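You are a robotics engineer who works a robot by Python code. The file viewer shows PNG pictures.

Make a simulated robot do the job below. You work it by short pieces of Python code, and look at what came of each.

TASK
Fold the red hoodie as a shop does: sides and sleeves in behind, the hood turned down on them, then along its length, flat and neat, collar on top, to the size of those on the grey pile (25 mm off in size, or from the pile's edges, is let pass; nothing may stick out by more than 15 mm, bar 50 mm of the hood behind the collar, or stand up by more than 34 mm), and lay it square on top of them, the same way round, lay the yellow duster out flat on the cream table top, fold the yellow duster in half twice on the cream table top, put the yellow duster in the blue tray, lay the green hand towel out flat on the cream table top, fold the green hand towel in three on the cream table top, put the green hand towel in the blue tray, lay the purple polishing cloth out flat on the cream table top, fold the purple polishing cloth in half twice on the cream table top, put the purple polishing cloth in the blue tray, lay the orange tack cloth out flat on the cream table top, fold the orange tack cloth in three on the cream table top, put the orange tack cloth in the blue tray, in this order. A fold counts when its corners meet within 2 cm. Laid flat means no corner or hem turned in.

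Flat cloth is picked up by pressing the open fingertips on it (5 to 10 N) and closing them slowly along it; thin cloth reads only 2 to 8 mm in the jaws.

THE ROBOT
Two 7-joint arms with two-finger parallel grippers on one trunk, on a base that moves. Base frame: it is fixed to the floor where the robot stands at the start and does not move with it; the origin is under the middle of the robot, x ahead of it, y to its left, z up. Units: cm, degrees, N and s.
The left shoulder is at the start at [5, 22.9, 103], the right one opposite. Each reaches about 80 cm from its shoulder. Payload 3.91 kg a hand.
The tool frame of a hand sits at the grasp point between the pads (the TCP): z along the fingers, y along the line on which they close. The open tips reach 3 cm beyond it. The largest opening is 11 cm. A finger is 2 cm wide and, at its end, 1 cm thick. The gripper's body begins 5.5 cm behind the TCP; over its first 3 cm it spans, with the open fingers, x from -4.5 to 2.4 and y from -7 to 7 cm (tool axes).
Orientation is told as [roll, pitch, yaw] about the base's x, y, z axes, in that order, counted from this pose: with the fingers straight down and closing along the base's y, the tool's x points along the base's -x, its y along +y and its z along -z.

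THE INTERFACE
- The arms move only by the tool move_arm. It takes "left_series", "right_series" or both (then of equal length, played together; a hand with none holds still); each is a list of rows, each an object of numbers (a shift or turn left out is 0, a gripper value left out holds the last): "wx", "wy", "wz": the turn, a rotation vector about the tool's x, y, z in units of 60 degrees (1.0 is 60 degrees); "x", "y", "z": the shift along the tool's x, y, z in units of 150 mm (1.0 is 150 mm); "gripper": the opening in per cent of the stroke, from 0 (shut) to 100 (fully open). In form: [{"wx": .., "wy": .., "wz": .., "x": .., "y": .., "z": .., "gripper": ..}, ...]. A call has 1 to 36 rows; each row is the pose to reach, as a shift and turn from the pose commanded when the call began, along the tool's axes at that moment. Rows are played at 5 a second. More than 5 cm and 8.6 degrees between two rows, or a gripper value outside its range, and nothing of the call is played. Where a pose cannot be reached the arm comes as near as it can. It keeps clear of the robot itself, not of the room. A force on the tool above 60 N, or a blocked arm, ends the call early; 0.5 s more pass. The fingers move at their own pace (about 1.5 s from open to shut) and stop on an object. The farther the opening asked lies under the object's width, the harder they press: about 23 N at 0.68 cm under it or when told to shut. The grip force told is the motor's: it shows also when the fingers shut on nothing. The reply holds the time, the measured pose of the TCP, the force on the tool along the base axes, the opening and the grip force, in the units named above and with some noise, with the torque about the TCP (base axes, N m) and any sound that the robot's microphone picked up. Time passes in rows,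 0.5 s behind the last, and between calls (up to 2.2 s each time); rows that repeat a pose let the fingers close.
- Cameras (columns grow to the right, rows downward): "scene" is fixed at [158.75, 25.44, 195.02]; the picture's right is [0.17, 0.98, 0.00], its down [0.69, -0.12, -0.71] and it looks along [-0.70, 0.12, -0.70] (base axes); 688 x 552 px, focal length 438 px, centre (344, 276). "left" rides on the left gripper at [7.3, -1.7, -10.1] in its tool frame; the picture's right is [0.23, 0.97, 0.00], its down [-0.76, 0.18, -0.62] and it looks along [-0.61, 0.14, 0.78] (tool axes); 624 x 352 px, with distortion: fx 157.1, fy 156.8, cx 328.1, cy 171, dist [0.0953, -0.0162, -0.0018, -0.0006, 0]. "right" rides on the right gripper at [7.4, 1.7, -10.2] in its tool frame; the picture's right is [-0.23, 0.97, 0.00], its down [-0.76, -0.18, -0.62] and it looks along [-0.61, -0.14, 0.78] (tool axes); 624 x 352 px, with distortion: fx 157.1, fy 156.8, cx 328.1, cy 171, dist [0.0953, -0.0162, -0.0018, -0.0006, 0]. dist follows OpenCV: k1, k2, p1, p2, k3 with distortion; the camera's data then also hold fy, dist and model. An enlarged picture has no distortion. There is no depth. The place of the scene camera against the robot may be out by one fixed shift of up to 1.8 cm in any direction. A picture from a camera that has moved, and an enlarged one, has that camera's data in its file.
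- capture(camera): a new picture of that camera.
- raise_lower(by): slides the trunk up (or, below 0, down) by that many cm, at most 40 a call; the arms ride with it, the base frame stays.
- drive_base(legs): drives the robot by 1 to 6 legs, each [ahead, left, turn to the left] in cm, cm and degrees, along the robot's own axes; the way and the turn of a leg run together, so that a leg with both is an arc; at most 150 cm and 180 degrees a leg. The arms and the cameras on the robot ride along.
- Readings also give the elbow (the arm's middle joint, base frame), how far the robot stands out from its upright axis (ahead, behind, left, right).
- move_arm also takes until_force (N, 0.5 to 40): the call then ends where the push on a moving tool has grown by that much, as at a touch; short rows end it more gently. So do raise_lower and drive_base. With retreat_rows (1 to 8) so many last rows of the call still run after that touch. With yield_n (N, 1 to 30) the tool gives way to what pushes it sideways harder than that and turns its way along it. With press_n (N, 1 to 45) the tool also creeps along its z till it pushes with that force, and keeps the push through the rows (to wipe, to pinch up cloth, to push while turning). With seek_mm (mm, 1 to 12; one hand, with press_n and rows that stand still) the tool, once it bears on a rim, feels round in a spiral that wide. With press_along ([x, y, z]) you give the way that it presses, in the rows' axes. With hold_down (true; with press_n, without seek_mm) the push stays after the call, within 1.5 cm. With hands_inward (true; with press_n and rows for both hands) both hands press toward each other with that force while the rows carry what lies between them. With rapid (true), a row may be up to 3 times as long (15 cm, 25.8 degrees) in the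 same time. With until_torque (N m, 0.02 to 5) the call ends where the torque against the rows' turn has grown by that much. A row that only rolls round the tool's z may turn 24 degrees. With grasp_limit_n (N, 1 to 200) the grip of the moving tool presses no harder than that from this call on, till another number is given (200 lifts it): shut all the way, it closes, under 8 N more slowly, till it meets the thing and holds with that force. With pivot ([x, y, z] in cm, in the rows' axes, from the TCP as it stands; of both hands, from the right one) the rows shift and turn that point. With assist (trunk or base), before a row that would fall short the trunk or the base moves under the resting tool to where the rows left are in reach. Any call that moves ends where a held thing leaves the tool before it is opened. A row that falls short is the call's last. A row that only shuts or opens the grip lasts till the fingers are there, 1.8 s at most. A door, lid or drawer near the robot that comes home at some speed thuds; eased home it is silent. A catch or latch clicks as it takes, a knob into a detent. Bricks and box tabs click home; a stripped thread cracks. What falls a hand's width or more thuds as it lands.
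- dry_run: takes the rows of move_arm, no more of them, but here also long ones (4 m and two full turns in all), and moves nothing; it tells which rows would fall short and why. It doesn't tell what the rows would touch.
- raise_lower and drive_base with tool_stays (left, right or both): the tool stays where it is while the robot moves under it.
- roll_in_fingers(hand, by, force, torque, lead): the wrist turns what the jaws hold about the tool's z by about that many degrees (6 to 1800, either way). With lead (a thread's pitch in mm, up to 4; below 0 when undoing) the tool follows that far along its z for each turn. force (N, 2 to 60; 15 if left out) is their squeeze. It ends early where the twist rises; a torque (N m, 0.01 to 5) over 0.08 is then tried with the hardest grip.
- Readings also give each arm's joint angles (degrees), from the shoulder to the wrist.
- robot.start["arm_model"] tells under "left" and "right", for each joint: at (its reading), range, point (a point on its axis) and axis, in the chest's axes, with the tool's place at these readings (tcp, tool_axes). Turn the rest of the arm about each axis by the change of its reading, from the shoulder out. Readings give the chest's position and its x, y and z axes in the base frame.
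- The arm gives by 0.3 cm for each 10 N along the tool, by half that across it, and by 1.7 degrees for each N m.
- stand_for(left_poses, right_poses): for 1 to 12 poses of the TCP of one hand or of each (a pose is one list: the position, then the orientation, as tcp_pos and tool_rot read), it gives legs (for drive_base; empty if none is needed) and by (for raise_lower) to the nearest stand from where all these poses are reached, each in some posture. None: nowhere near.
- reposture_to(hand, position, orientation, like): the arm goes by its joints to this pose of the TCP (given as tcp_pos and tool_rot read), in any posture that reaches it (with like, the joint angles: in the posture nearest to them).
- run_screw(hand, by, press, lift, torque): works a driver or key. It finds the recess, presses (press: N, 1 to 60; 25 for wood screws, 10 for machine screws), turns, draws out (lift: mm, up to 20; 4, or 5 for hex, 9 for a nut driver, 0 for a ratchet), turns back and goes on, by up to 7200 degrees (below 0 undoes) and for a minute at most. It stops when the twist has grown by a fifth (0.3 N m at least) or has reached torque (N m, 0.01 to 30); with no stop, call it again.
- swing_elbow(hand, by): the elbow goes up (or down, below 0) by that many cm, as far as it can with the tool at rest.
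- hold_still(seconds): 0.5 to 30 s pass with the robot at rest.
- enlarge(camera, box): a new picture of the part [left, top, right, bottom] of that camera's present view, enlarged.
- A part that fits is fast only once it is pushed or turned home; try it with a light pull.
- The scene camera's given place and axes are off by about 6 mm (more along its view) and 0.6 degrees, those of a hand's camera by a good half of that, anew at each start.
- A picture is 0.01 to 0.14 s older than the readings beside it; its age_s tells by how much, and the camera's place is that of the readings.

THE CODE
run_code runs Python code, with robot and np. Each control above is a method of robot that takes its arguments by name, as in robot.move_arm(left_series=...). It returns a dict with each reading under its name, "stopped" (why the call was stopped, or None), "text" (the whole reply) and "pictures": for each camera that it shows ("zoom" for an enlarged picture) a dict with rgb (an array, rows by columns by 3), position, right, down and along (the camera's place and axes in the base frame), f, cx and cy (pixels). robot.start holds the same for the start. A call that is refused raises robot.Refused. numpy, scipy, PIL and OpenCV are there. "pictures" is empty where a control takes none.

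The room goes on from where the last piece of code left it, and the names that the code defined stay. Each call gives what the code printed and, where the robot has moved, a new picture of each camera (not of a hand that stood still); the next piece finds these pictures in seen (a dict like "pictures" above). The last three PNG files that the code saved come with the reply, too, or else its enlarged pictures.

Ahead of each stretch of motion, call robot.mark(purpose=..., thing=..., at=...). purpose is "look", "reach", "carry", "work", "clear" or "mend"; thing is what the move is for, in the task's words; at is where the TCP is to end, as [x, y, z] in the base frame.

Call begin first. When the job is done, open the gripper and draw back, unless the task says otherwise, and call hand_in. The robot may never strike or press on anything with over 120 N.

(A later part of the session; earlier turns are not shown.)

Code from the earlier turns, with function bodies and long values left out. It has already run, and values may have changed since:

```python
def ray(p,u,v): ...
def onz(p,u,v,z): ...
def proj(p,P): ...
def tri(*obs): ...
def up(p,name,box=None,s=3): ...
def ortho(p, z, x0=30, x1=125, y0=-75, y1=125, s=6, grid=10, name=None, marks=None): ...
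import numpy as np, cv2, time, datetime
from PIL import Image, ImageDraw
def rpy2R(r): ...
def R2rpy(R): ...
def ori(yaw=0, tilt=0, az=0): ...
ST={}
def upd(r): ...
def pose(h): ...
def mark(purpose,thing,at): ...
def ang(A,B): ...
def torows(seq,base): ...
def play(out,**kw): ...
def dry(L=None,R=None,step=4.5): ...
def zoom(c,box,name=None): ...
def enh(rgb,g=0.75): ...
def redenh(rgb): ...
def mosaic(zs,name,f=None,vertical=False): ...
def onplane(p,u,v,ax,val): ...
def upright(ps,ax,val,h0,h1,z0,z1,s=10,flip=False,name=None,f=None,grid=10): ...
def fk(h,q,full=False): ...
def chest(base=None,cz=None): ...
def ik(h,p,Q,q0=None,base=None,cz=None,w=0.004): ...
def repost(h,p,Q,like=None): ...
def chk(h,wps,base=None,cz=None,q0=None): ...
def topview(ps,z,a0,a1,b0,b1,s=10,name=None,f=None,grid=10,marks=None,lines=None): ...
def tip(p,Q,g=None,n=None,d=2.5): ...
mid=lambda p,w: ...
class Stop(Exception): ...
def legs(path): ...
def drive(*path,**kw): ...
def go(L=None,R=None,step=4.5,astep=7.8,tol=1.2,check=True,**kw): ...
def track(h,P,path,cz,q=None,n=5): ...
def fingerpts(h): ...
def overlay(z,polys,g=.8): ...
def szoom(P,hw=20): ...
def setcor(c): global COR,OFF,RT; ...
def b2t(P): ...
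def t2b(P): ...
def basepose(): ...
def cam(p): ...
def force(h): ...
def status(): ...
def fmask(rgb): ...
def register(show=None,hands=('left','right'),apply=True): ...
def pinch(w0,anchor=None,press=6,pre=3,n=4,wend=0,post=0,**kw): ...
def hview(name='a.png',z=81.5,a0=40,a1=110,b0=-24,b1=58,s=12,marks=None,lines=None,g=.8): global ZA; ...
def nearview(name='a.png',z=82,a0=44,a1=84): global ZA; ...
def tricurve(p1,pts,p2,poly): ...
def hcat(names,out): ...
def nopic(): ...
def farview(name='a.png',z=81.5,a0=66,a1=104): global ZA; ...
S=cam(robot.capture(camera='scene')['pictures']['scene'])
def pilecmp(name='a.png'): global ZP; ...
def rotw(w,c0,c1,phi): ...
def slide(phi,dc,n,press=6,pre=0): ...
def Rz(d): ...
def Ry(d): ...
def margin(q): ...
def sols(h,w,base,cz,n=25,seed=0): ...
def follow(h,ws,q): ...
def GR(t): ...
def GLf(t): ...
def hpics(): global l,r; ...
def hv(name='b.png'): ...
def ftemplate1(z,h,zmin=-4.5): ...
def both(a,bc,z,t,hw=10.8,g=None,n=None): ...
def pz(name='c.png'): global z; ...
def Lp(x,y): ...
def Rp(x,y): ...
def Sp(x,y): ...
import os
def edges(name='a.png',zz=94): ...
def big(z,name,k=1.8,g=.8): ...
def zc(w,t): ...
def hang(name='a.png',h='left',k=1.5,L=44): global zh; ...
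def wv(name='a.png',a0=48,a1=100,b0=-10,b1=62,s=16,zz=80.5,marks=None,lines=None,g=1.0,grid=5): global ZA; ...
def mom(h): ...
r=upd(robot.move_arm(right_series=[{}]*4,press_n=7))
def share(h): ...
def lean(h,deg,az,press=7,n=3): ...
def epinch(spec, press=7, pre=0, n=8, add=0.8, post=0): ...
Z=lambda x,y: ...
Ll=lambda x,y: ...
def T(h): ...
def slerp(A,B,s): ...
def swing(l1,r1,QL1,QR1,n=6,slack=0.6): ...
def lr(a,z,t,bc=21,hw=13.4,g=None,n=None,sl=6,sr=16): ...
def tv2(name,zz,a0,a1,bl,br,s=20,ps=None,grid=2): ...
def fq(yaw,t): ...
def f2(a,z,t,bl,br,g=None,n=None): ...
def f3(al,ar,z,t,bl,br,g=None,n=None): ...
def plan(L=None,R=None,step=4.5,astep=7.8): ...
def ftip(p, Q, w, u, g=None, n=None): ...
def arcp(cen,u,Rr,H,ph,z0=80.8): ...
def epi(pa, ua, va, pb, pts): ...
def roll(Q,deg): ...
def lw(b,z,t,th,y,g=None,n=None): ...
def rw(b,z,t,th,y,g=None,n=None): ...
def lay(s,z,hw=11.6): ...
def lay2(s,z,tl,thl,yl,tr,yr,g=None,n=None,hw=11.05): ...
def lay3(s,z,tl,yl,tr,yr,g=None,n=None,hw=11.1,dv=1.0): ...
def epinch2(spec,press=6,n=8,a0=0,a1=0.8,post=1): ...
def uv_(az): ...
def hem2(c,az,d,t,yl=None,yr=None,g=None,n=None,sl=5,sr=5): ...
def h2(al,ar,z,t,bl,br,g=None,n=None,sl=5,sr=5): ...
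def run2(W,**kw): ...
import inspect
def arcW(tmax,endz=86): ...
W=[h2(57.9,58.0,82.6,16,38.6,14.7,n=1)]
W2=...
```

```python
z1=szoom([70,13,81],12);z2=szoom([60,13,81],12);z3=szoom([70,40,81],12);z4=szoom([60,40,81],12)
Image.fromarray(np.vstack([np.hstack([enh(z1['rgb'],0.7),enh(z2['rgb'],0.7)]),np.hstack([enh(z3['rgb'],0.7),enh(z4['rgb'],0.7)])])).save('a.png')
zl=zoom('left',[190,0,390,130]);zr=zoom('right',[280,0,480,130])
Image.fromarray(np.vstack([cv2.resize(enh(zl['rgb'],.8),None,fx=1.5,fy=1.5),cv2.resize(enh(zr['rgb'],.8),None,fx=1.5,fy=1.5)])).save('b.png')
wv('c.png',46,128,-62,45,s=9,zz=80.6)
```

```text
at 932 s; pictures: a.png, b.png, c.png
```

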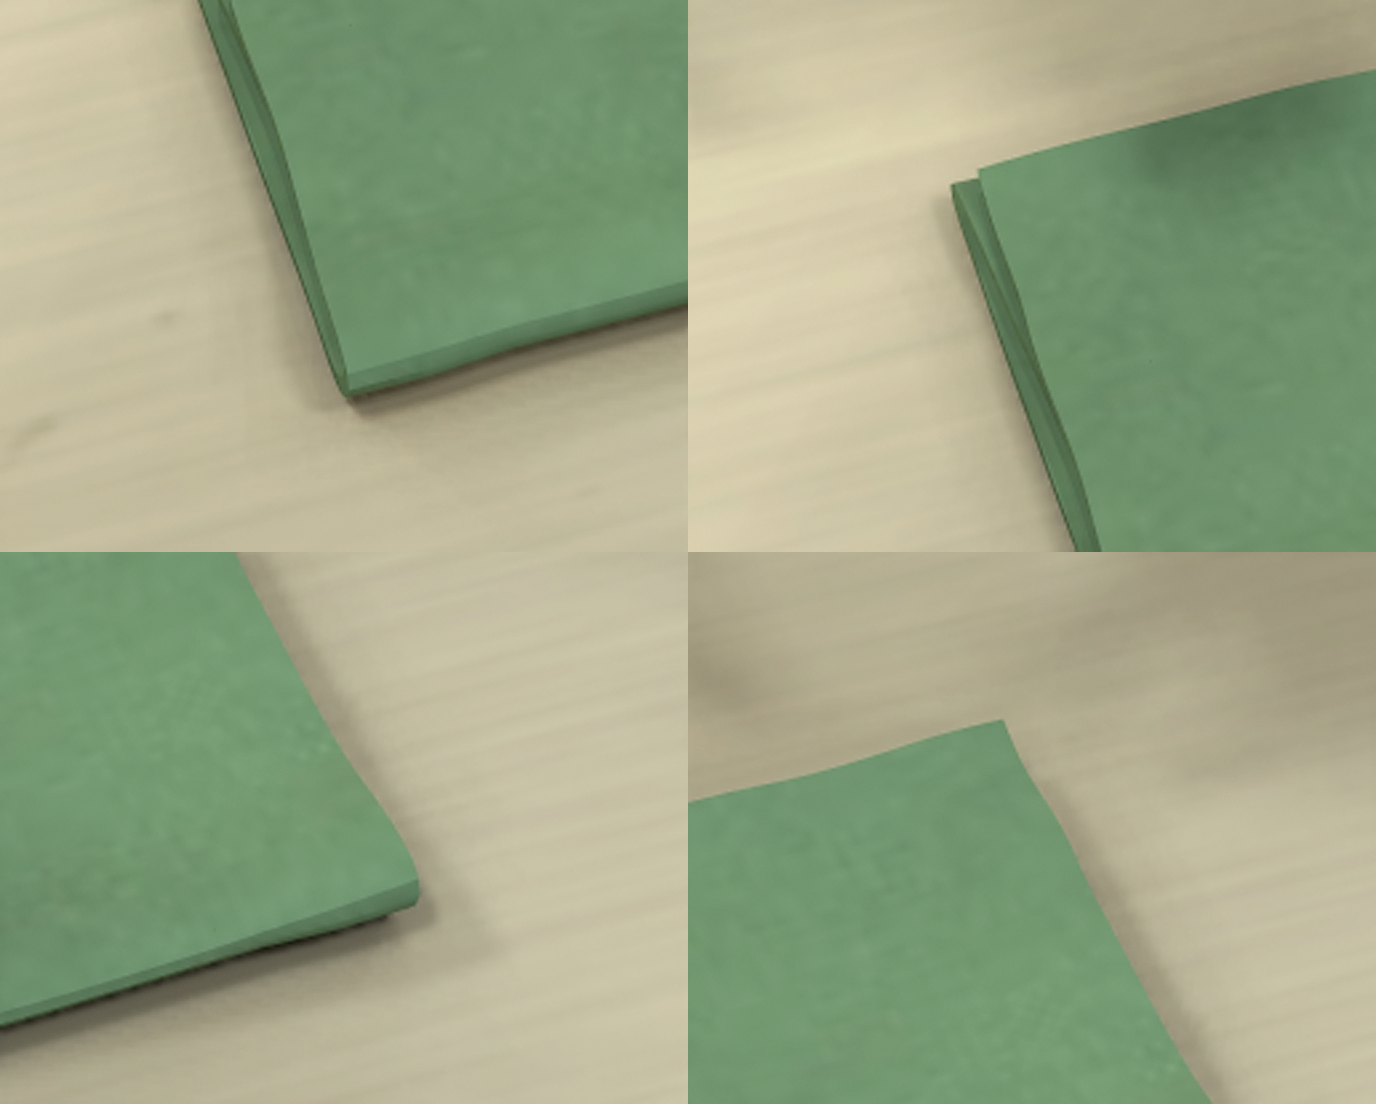

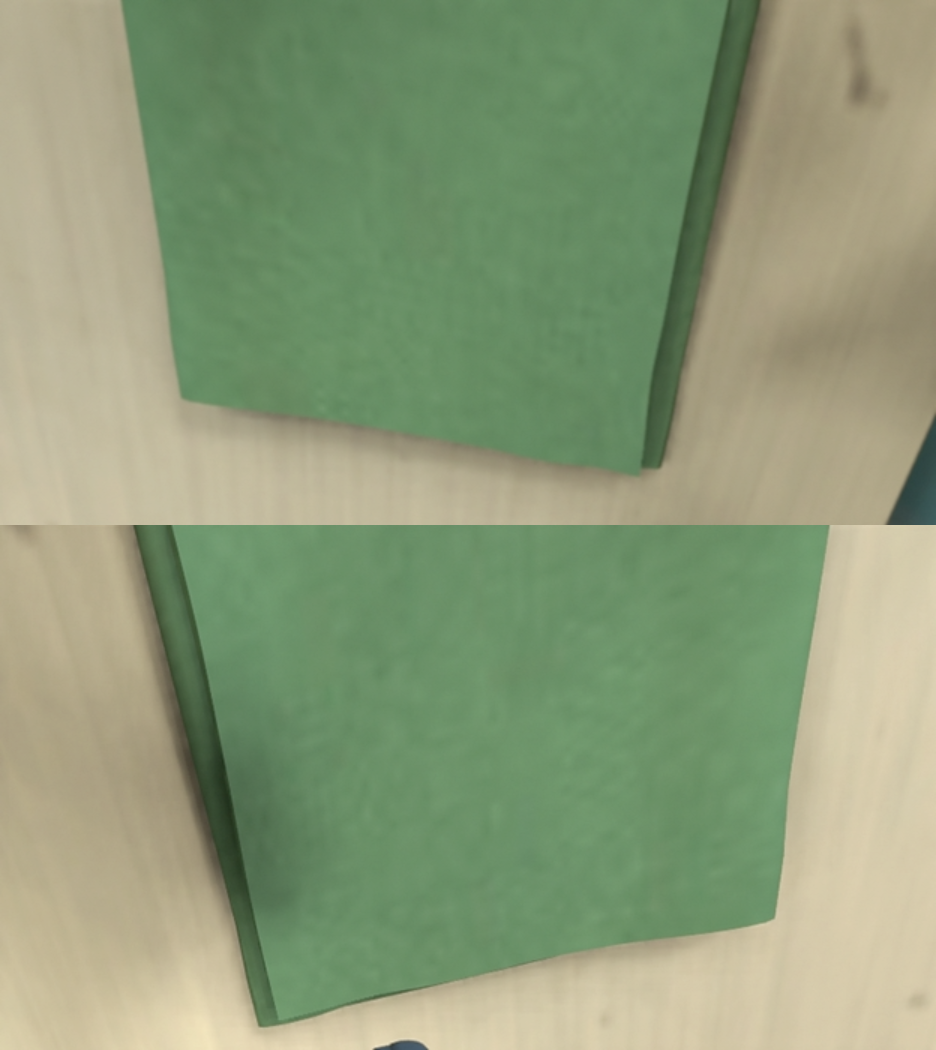

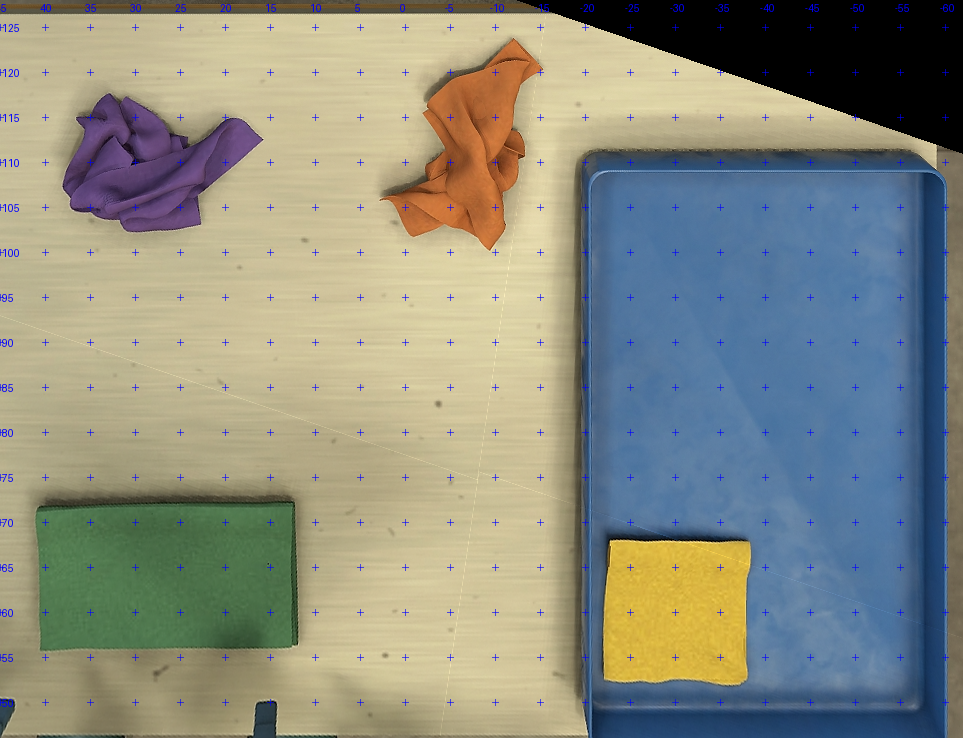

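```python
bl,br=37.5,15.1
W=[h2(58.0,58.3,84,10.3,bl,br,g=4.2,sl=0,sr=0),h2(58.0,58.3,81.2,10.3,bl,br,g=4.2,sl=0,sr=0),h2(59.5,59.8,81.0,18,bl,br,g=4.2,sl=0,sr=0)]
print(dry(L=[w[0] for w in W],R=[w[1] for w in W])['text'])
for k,v in ST.items():
    if 'stand' in k or 'out' in k: print(k,v)
print([k for k in ST.keys()])
# reach at the tray
for a,z,t in [(104,101,45),(104,94,45),(97,89,38),(91,82.3,28),(86,82.2,20)]:
    w=h2(a,a,z,t,-38.7+11.2,-38.7-11.2,sl=2,sr=2)
    try:
        chk('left',[w[0]],base=[28.3,-38.7,0]);chk('right',[w[1]],base=[28.3,-38.7,0])
    except Exception as e: print(e)
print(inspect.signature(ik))
Image.fromarray(cv2.resize(enh(r['rgb'],.8),None,fx=2,fy=2)).save('a.png')
```

```text
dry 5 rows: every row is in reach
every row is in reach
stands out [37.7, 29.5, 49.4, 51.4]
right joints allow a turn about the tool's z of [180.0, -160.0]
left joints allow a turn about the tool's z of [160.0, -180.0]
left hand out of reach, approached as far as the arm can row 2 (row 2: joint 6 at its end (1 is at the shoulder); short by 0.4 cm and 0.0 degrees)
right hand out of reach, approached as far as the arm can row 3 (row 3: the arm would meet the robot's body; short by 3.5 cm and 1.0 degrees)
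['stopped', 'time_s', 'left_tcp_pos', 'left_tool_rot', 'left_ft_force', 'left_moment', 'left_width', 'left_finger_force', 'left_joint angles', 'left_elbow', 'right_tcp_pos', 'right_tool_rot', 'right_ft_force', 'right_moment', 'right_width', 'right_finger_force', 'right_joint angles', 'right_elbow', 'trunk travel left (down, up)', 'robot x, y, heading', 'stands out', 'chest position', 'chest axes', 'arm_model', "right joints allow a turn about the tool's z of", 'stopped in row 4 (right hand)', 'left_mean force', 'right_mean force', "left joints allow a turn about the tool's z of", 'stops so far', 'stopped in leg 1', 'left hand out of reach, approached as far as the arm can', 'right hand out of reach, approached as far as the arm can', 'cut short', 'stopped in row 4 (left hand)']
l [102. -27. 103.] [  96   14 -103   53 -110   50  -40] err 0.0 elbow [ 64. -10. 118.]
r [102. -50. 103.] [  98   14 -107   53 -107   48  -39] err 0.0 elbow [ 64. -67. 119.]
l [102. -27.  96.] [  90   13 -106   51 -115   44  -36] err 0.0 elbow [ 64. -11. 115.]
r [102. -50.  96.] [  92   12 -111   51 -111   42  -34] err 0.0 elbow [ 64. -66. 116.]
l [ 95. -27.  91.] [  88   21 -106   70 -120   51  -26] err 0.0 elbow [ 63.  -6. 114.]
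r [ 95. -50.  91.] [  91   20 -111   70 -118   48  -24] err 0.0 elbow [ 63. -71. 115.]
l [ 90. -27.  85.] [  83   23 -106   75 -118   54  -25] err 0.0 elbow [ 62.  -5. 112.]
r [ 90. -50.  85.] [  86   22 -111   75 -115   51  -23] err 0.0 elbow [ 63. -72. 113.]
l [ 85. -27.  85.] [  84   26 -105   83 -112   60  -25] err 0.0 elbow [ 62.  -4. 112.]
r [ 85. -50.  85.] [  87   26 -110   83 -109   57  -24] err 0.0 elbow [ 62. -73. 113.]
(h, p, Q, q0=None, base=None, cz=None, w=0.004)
at 932 s; pictures: scene, a.png
```

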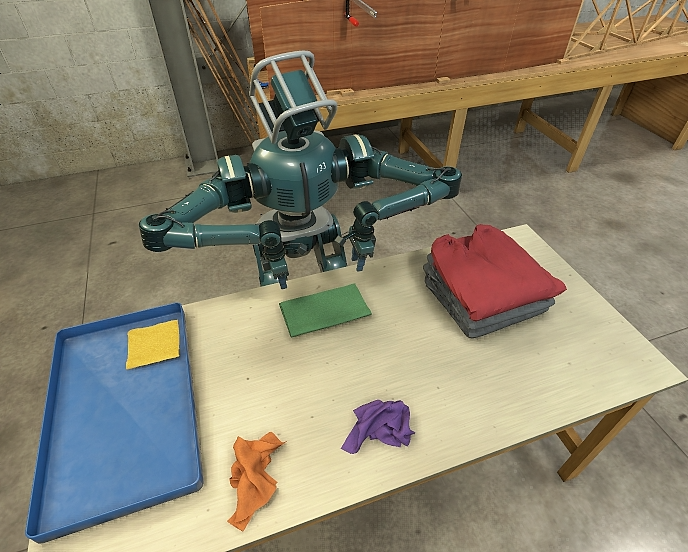

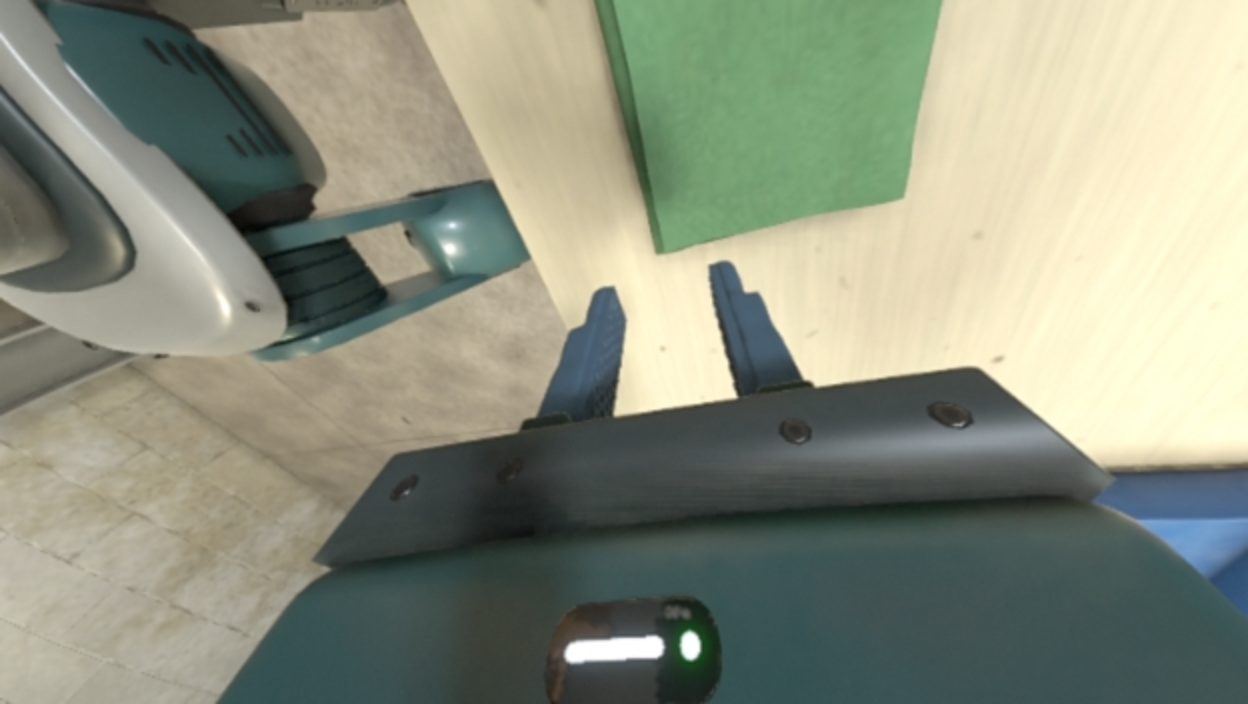

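```python
z1=zoom('scene',[500,340,688,500]);big(z1,'a.png',1.4,.8)
z2=zoom('scene',[180,200,400,340]);big(z2,'b.png',1.4,.7)
z3=zoom('scene',[0,280,220,552]);big(z3,'c.png',1.4,.7)
for px in [(528,226),(686,381)]: print(onz(S,*px,80.1))
print(onz(S,566,481,0),onz(S,575,473,0))
```

```text
[ 47.26980044 121.46256883  80.1       ]
[126.4229314  120.71355024  80.1       ]
[1.23395466e+02 1.13980846e+02 2.84217094e-14] [121.88210422 119.93081598   0.        ]
at 932 s; pictures: a.png, b.png, c.png
```

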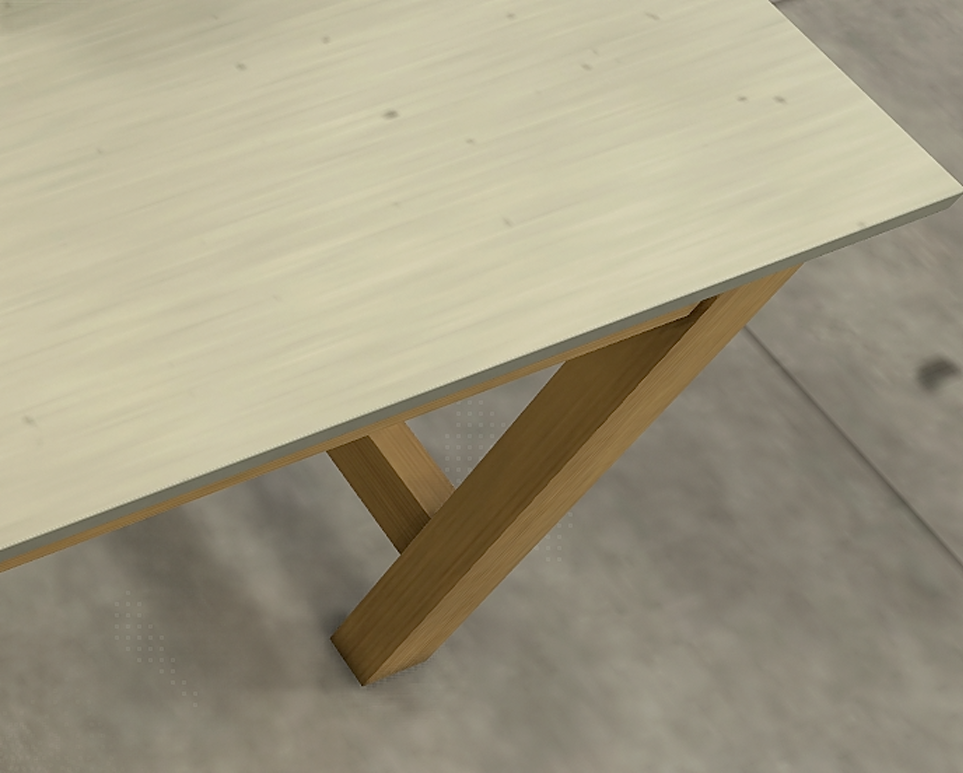

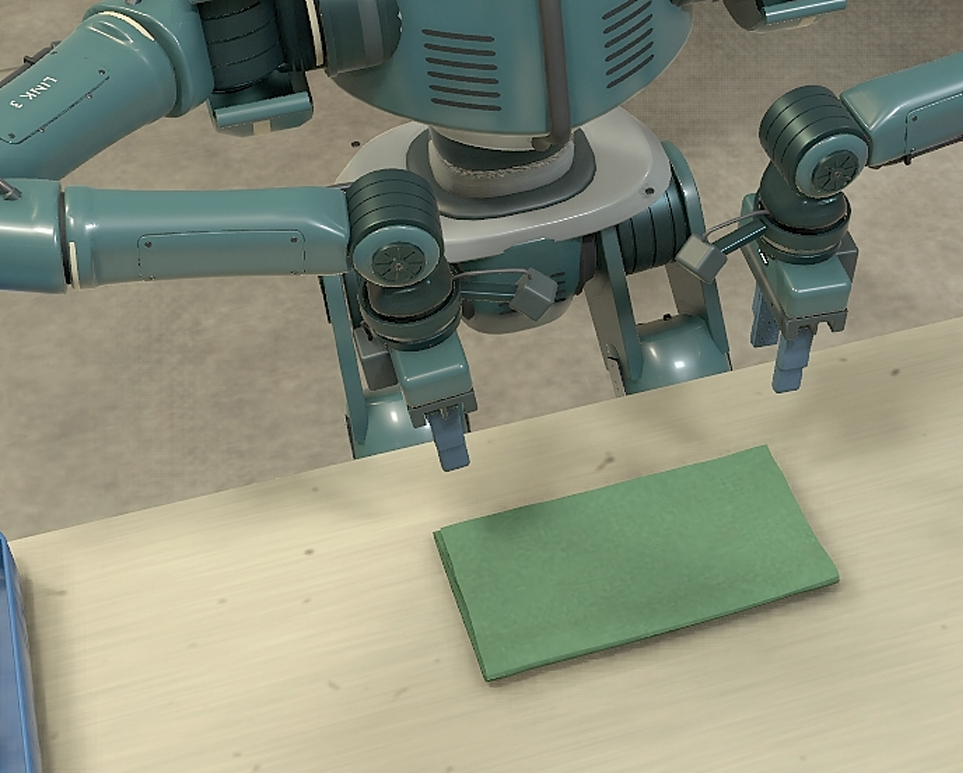

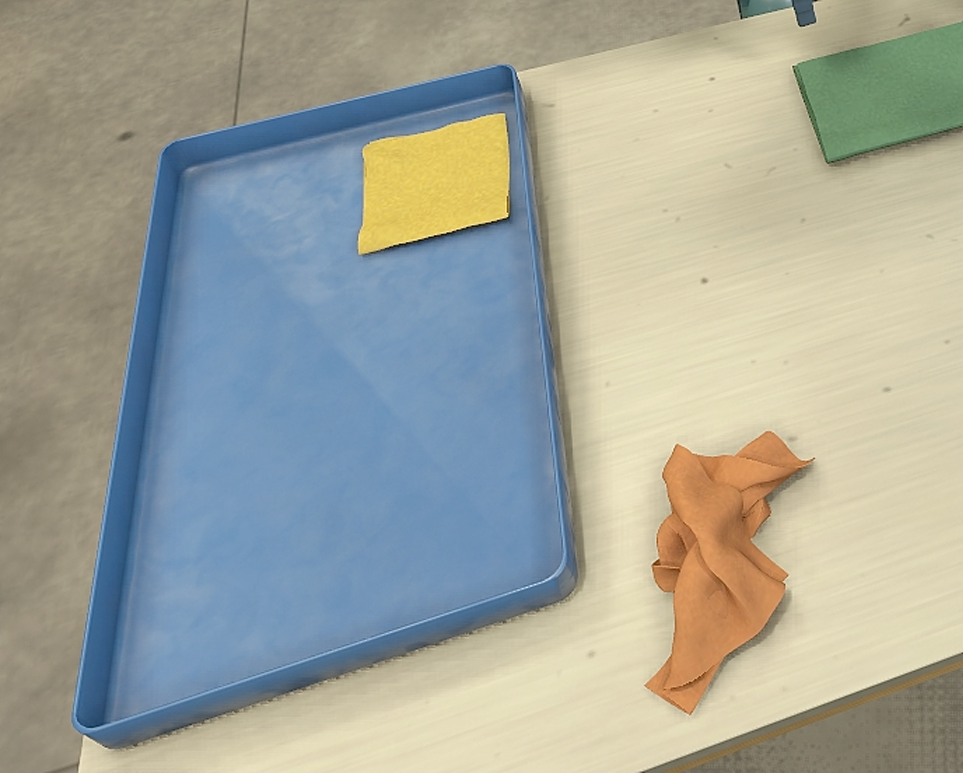

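```python
print(robot.start['text'][:2500])
print(robot.start.get('stands out'))
for k in ['stopped in leg 1','stops so far','cut short']: print(k,ST.get(k))
zr=zoom('right',[100,40,300,200]);big(zr,'a.png',1.6,.8)
zl=zoom('left',[370,50,570,210]);big(zl,'b.png',1.6,.8)
```

```text
time_s: 0.0
left_tcp_pos: [33.55, 24.6, 112.05]
left_tool_rot: [0.1, -0.1, 0.1]
left_ft_force: [0.0, -0.3, -1.0]
left_moment: [0.04, -0.01, -0.01]
left_width: 10.98
left_finger_force: 0.0
left_joint angles: [-8.8, 137.6, 40.3, 105.6, 142.4, -96.1, 40.2]
left_elbow: [10.32, 42.93, 126.32]
right_tcp_pos: [39.75, -12.52, 105.9]
right_tool_rot: [0.0, 0.0, -0.2]
right_ft_force: [0.8, 1.0, 0.6]
right_moment: [0.03, -0.03, 0.01]
right_width: 11.01
right_finger_force: 0.0
right_joint angles: [106.8, 32.6, -69.9, 99.9, -69.2, 115.2, -105.3]
right_elbow: [30.62, -38.26, 111.73]
trunk travel left (down, up): [-25.0, 25.3]
robot x, y, heading: [-0.25, 0.12, -0.1]
stands out: [44.2, 29.5, 50.3, 44.8]
chest position: [0.03, 0.04, 103.0]
chest axes: [[1.0, 0.0, 0.0], [0.0, 1.0, 0.0], [0.0, 0.0, 1.0]]
[44.2, 29.5, 50.3, 44.8]
stopped in leg 1 the robot was blocked (the scanner: something stands in the base's way); the commanded pose is now the measured one
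stops so far 1
cut short leg 1
at 932 s; pictures: a.png, b.png
```

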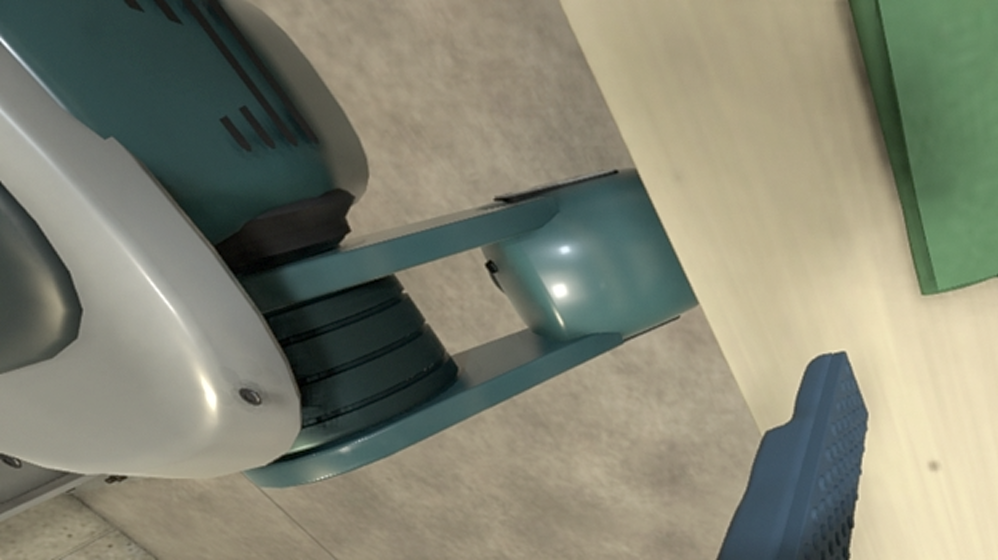

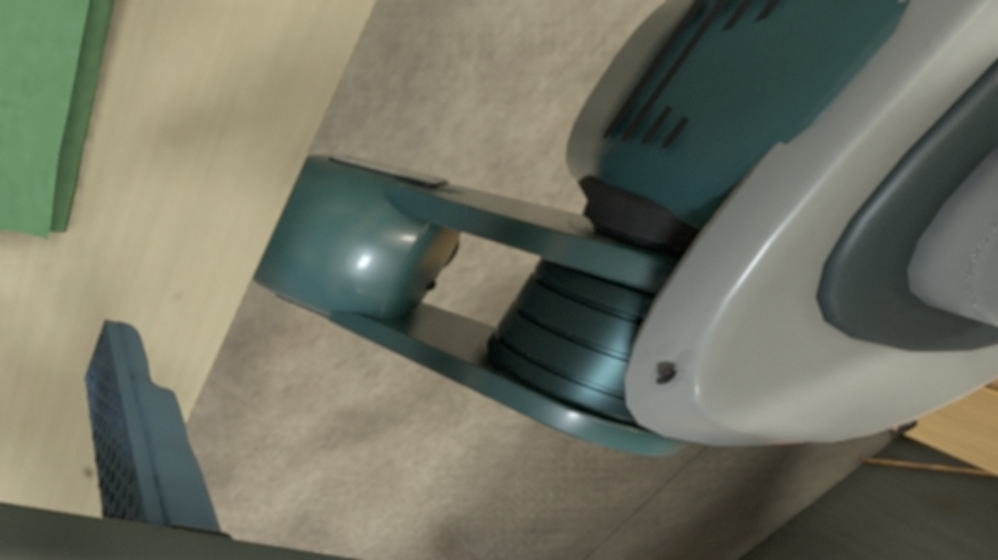

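```python
p=robot.start['pictures']
print(p.keys())
im=p['scene']['rgb'];Image.fromarray(cv2.resize(enh(im[60:360,170:530],.8),None,fx=3,fy=3,interpolation=cv2.INTER_CUBIC)).save('a.png')
Image.fromarray(np.vstack([cv2.resize(p['left']['rgb'],None,fx=1.6,fy=1.6),cv2.resize(p['right']['rgb'],None,fx=1.6,fy=1.6)])).save('b.png')
print(os.listdir('.'))
print(robot.stand_for.__doc__)
```

```text
dict_keys(['scene', 'right', 'left'])
['now.json', '.link', 'r.png', 'lib3.py', '.new', 'a.png', '.mark', 'c.png', 's.png', '.shown', 'l.png', 'none.png', 'lib.py', 'lib2.py', 'printed.txt', 'pics', 'zl.png', 'o.png', 'b.png']
None
at 932 s; pictures: a.png, b.png
```

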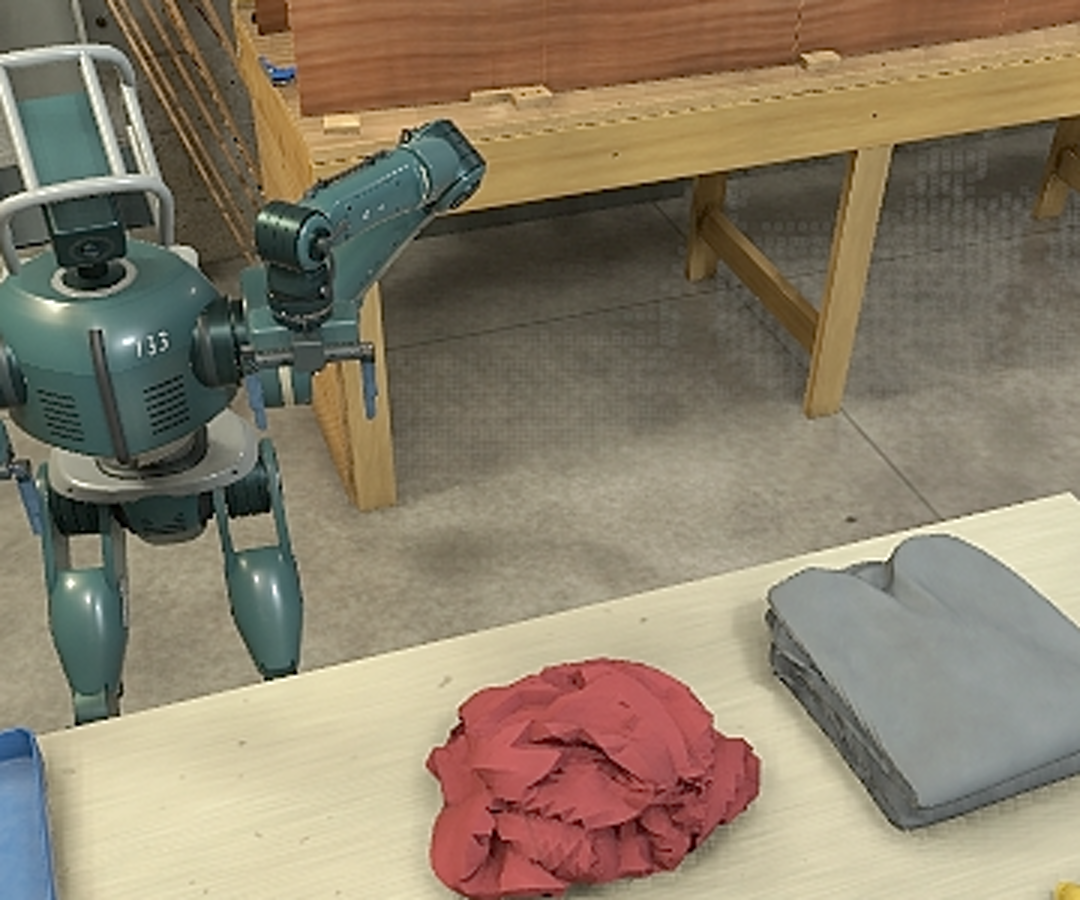

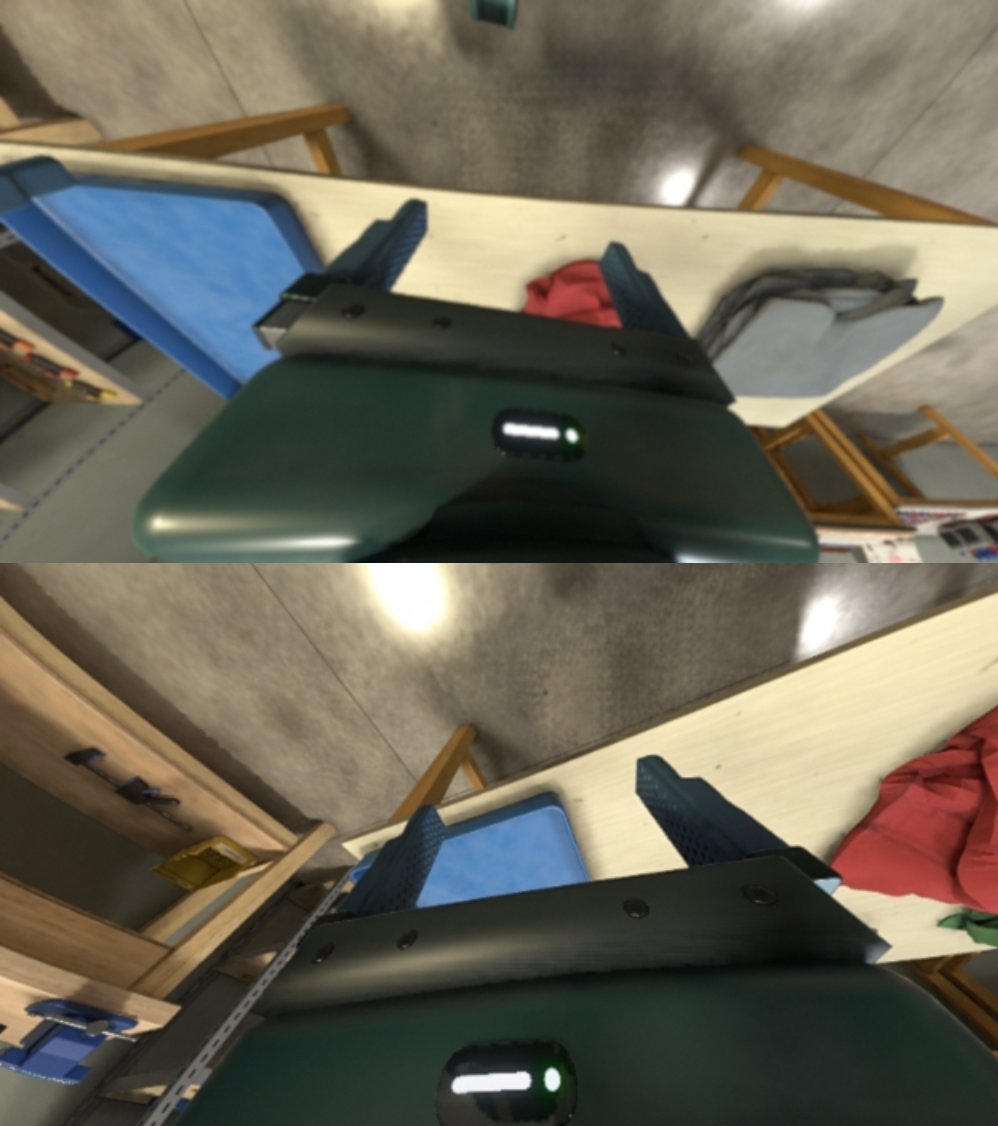

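```python
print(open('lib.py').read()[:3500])
l0=cam(p['left']);r0=cam(p['right'])
print('leg foot',onz(l0,345/1.6,112/1.6,0),onz(r0,468/1.6,(727-563)/1.6,0))
print('left leg foot',onz(l0,742/1.6,152/1.6,0))
for z in (0,5,10,40): print('toe',z,onz(l0,493/1.6,25/1.6,z))
print(tri((l0,100/1.6,132/1.6),(r0,332/1.6,(826-563)/1.6)))
for z in (0,40,80,90): print('bench',z,onz(r0,332/1.6,(826-563)/1.6,z),onz(r0,0,(610-563)/1.6,z))
```

```text
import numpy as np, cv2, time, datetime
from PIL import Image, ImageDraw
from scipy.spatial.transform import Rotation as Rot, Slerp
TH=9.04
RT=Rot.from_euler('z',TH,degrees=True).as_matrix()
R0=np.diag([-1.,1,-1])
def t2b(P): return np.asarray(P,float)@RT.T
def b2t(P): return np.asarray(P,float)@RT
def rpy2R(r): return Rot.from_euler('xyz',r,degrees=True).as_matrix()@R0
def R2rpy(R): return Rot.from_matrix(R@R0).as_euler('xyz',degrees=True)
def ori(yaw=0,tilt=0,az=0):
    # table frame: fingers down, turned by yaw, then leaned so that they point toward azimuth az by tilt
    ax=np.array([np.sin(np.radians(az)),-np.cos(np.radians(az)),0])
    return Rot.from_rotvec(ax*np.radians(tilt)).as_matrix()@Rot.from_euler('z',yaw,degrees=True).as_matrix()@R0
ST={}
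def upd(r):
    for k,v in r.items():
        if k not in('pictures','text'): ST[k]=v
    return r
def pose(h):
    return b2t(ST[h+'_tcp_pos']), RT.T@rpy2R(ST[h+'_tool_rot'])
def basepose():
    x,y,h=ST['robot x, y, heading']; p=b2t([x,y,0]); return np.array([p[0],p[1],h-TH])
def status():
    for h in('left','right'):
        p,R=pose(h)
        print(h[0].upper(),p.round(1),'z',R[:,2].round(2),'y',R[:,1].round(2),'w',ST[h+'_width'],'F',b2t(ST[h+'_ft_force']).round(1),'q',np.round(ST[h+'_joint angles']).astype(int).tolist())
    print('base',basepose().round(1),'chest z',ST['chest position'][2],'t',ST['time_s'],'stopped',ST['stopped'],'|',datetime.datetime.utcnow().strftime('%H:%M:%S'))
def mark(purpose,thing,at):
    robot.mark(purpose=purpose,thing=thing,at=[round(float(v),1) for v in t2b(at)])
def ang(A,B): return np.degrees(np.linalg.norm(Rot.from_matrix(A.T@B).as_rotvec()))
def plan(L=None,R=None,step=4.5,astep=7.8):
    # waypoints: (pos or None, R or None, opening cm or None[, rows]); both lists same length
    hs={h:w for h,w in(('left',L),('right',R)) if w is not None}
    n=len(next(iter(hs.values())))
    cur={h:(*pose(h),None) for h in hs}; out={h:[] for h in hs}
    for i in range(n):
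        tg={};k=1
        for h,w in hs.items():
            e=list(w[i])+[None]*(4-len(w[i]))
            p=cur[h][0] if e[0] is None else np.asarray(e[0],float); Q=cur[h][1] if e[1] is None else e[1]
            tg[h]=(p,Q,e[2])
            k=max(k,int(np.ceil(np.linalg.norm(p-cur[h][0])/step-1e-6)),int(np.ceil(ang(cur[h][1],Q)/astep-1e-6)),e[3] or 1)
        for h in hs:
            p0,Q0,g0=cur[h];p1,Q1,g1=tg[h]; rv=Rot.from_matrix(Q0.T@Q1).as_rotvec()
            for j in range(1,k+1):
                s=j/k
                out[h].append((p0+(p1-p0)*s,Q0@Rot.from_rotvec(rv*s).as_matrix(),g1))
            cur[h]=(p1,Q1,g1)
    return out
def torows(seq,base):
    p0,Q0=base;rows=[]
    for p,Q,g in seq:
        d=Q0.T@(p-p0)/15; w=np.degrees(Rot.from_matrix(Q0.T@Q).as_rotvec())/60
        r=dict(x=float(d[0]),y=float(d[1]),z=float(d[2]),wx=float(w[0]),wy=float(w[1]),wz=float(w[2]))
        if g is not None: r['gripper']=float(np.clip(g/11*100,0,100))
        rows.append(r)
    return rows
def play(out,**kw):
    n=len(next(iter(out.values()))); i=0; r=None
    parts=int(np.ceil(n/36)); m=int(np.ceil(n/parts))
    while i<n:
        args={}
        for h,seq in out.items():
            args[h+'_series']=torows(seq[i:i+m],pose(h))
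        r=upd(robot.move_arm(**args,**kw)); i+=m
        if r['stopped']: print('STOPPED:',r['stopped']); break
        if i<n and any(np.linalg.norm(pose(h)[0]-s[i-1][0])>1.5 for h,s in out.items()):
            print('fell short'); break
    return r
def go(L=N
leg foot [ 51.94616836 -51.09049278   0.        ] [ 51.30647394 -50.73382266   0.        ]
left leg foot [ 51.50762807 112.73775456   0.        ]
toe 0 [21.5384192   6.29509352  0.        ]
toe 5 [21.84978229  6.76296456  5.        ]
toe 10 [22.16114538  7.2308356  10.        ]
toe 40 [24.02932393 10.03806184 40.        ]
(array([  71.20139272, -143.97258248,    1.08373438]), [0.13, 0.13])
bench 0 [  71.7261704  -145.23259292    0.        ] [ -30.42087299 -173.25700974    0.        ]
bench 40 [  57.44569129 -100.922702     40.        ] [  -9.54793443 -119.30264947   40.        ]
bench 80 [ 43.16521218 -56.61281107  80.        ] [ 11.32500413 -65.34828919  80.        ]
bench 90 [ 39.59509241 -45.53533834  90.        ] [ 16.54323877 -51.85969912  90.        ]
at 932 s; pictures: none, as the robot has not moved
```

```python
for a,z,t in [(103,101,47),(103,94,47),(96,89,40),(90,82.3,30),(85,82.2,20)]:
    w=h2(a,a,z,t,-37.7+11.2,-37.7-11.2,sl=2,sr=2)
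    chk('left',[w[0]],base=[28.3,-25,0]);chk('right',[w[1]],base=[28.3,-25,0])
mark('reach','green hand towel',[58.2,26.3,83.5])
W=[h2(58.0,58.3,86,8,bl+.3,br-.3,g=4.2,sl=1,sr=1),h2(58.0,58.3,82.8,10.3,bl,br,g=4.2,sl=0,sr=0)]
run2(W,step=3.5)
status();hpics()
def fm(h,w=None):
    p,Q=pose(h);w=ST[h+'_width'] if w is None else w
    return [p+3*Q[:,2]+s*Q[:,1]*w/2 for s in(-1,1)]
print(np.round(fm('left'),1),np.round(fm('right'),1))
tv2('a.png',80.7,51,67,(31,45),(7,21),s=40)
```

```text
l [101. -26. 103.] [  96   -5 -106   40 -111   51  -33] err 0.0 elbow [ 64.  -7. 118.]
r [101. -49. 103.] [  99   32 -106   64 -108   43  -46] err 0.0 elbow [ 60. -63. 119.]
l [101. -26.  96.] [  89   -7 -110   37 -115   46  -29] err 0.0 elbow [ 64.  -8. 114.]
r [101. -49.  96.] [  93   31 -110   62 -113   36  -40] err 0.0 elbow [ 61. -62. 116.]
l [ 94. -26.  91.] [  88    2 -108   59 -122   54  -16] err 0.0 elbow [ 65.  -3. 114.]
r [ 94. -49.  91.] [  91   39 -110   79 -120   42  -32] err 0.0 elbow [ 59. -66. 115.]
l [ 89. -26.  84.] [  83    4 -108   65 -119   57  -15] err 0.0 elbow [ 64.  -2. 111.]
r [ 89. -49.  84.] [  86   41 -112   84 -117   45  -32] err 0.0 elbow [ 58. -67. 113.]
l [ 84. -26.  85.] [  83    7 -106   72 -111   63  -17] err 0.0 elbow [ 64.  -0. 111.]
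r [ 84. -49.  85.] [  88   44 -111   90 -108   53  -36] err 0.0 elbow [ 57. -68. 114.]
L tip [58.  37.3 82.6] z [ 0.17  0.   -0.98] y [-0.98 -0.   -0.17] w 4.17 F [-0.5 -0.5 -0.3] q [82, 33, -110, 133, -122, 80, 15]
R tip [58.3 15.2 82.9] z [ 0.18  0.   -0.98] y [ 0.98 -0.    0.18] w 4.18 F [ 0.5 -1.2 -0.9] q [87, 39, -116, 137, -123, 76, 16]
base [28.3 27.3  1. ] chest 115.31 t 933.2 | 12:59
[[60.2 37.3 82.5]
 [56.  37.3 81.8]] [[56.3 15.2 82. ]
 [60.5 15.2 82.8]]
at 933 s; pictures: scene, right, left, a.png
```

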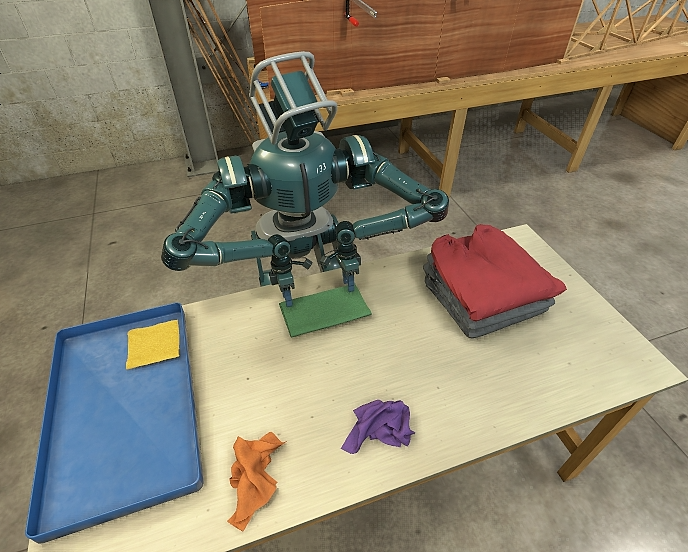

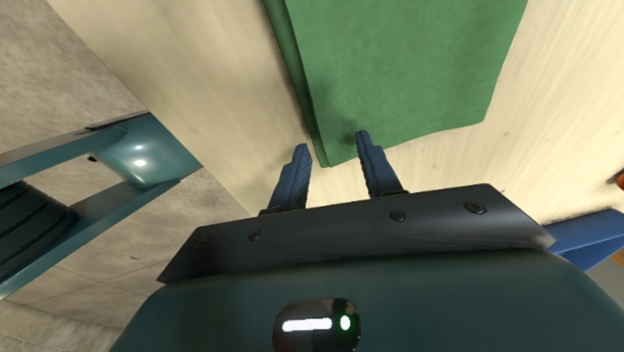

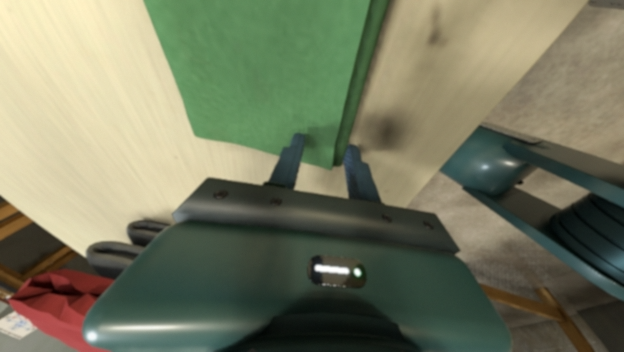

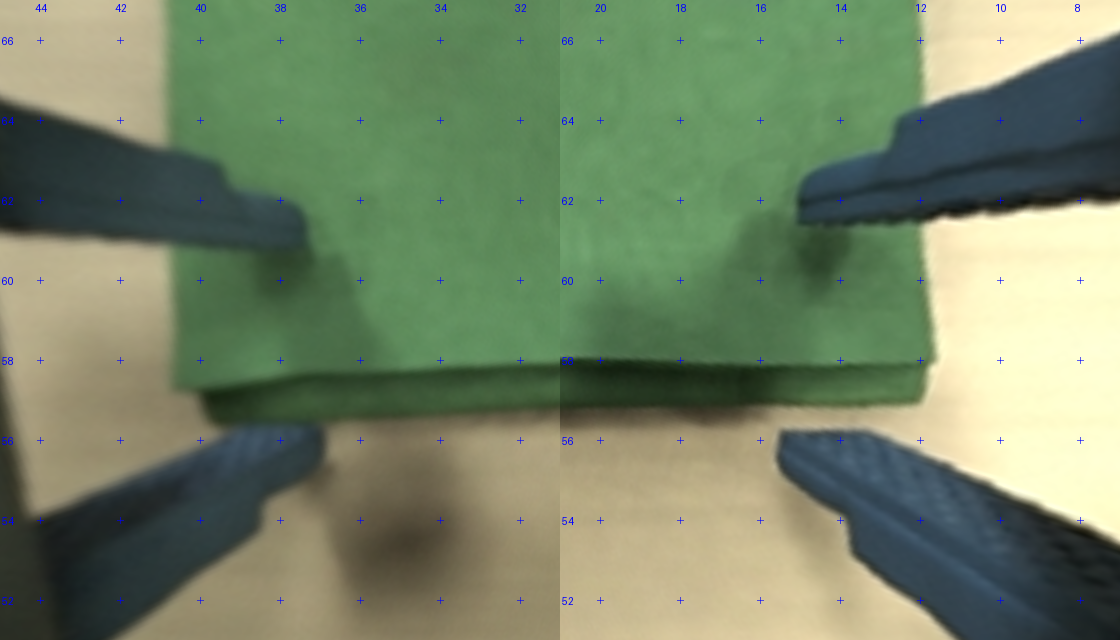

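```python
run2([h2(57.8,58.2,81.6,10.3,bl,br,g=4.2,sl=0,sr=0)],step=1.5)
upd(robot.move_arm(left_series=[{}]*4,right_series=[{}]*4,press_n=7))
status();print(share('left'),share('right'),T('left'),T('right'))
hpics()
zl=zoom('left',[270,90,400,190]);zr=zoom('right',[270,90,400,190])
Image.fromarray(np.hstack([enh(zl['rgb'],.8),enh(zr['rgb'],.8)])).save('a.png')
```

```text
L tip [57.8 37.7 81.2] z [ 0.18  0.   -0.98] y [-0.98  0.   -0.18] w 4.17 F [-1.1  0.1  5.2] q [80, 33, -112, 133, -125, 79, 16]
R tip [58.4 15.  81.1] z [ 0.18 -0.   -0.98] y [0.98 0.   0.18] w 4.17 F [-0.6 -1.3  3.7] q [85, 39, -117, 135, -126, 75, 16]
base [28.3 27.3  1. ] chest 115.32 t 934.9 | 12:59
(array([1.11, 0.76, 0.21]), 5.3) (array([2.16, 0.02, 0.4 ]), 3.7) [57.81105818 37.65651873 81.18266537] [58.39483831 14.99809482 81.08107507]
at 935 s; pictures: scene, right, left, a.png
```

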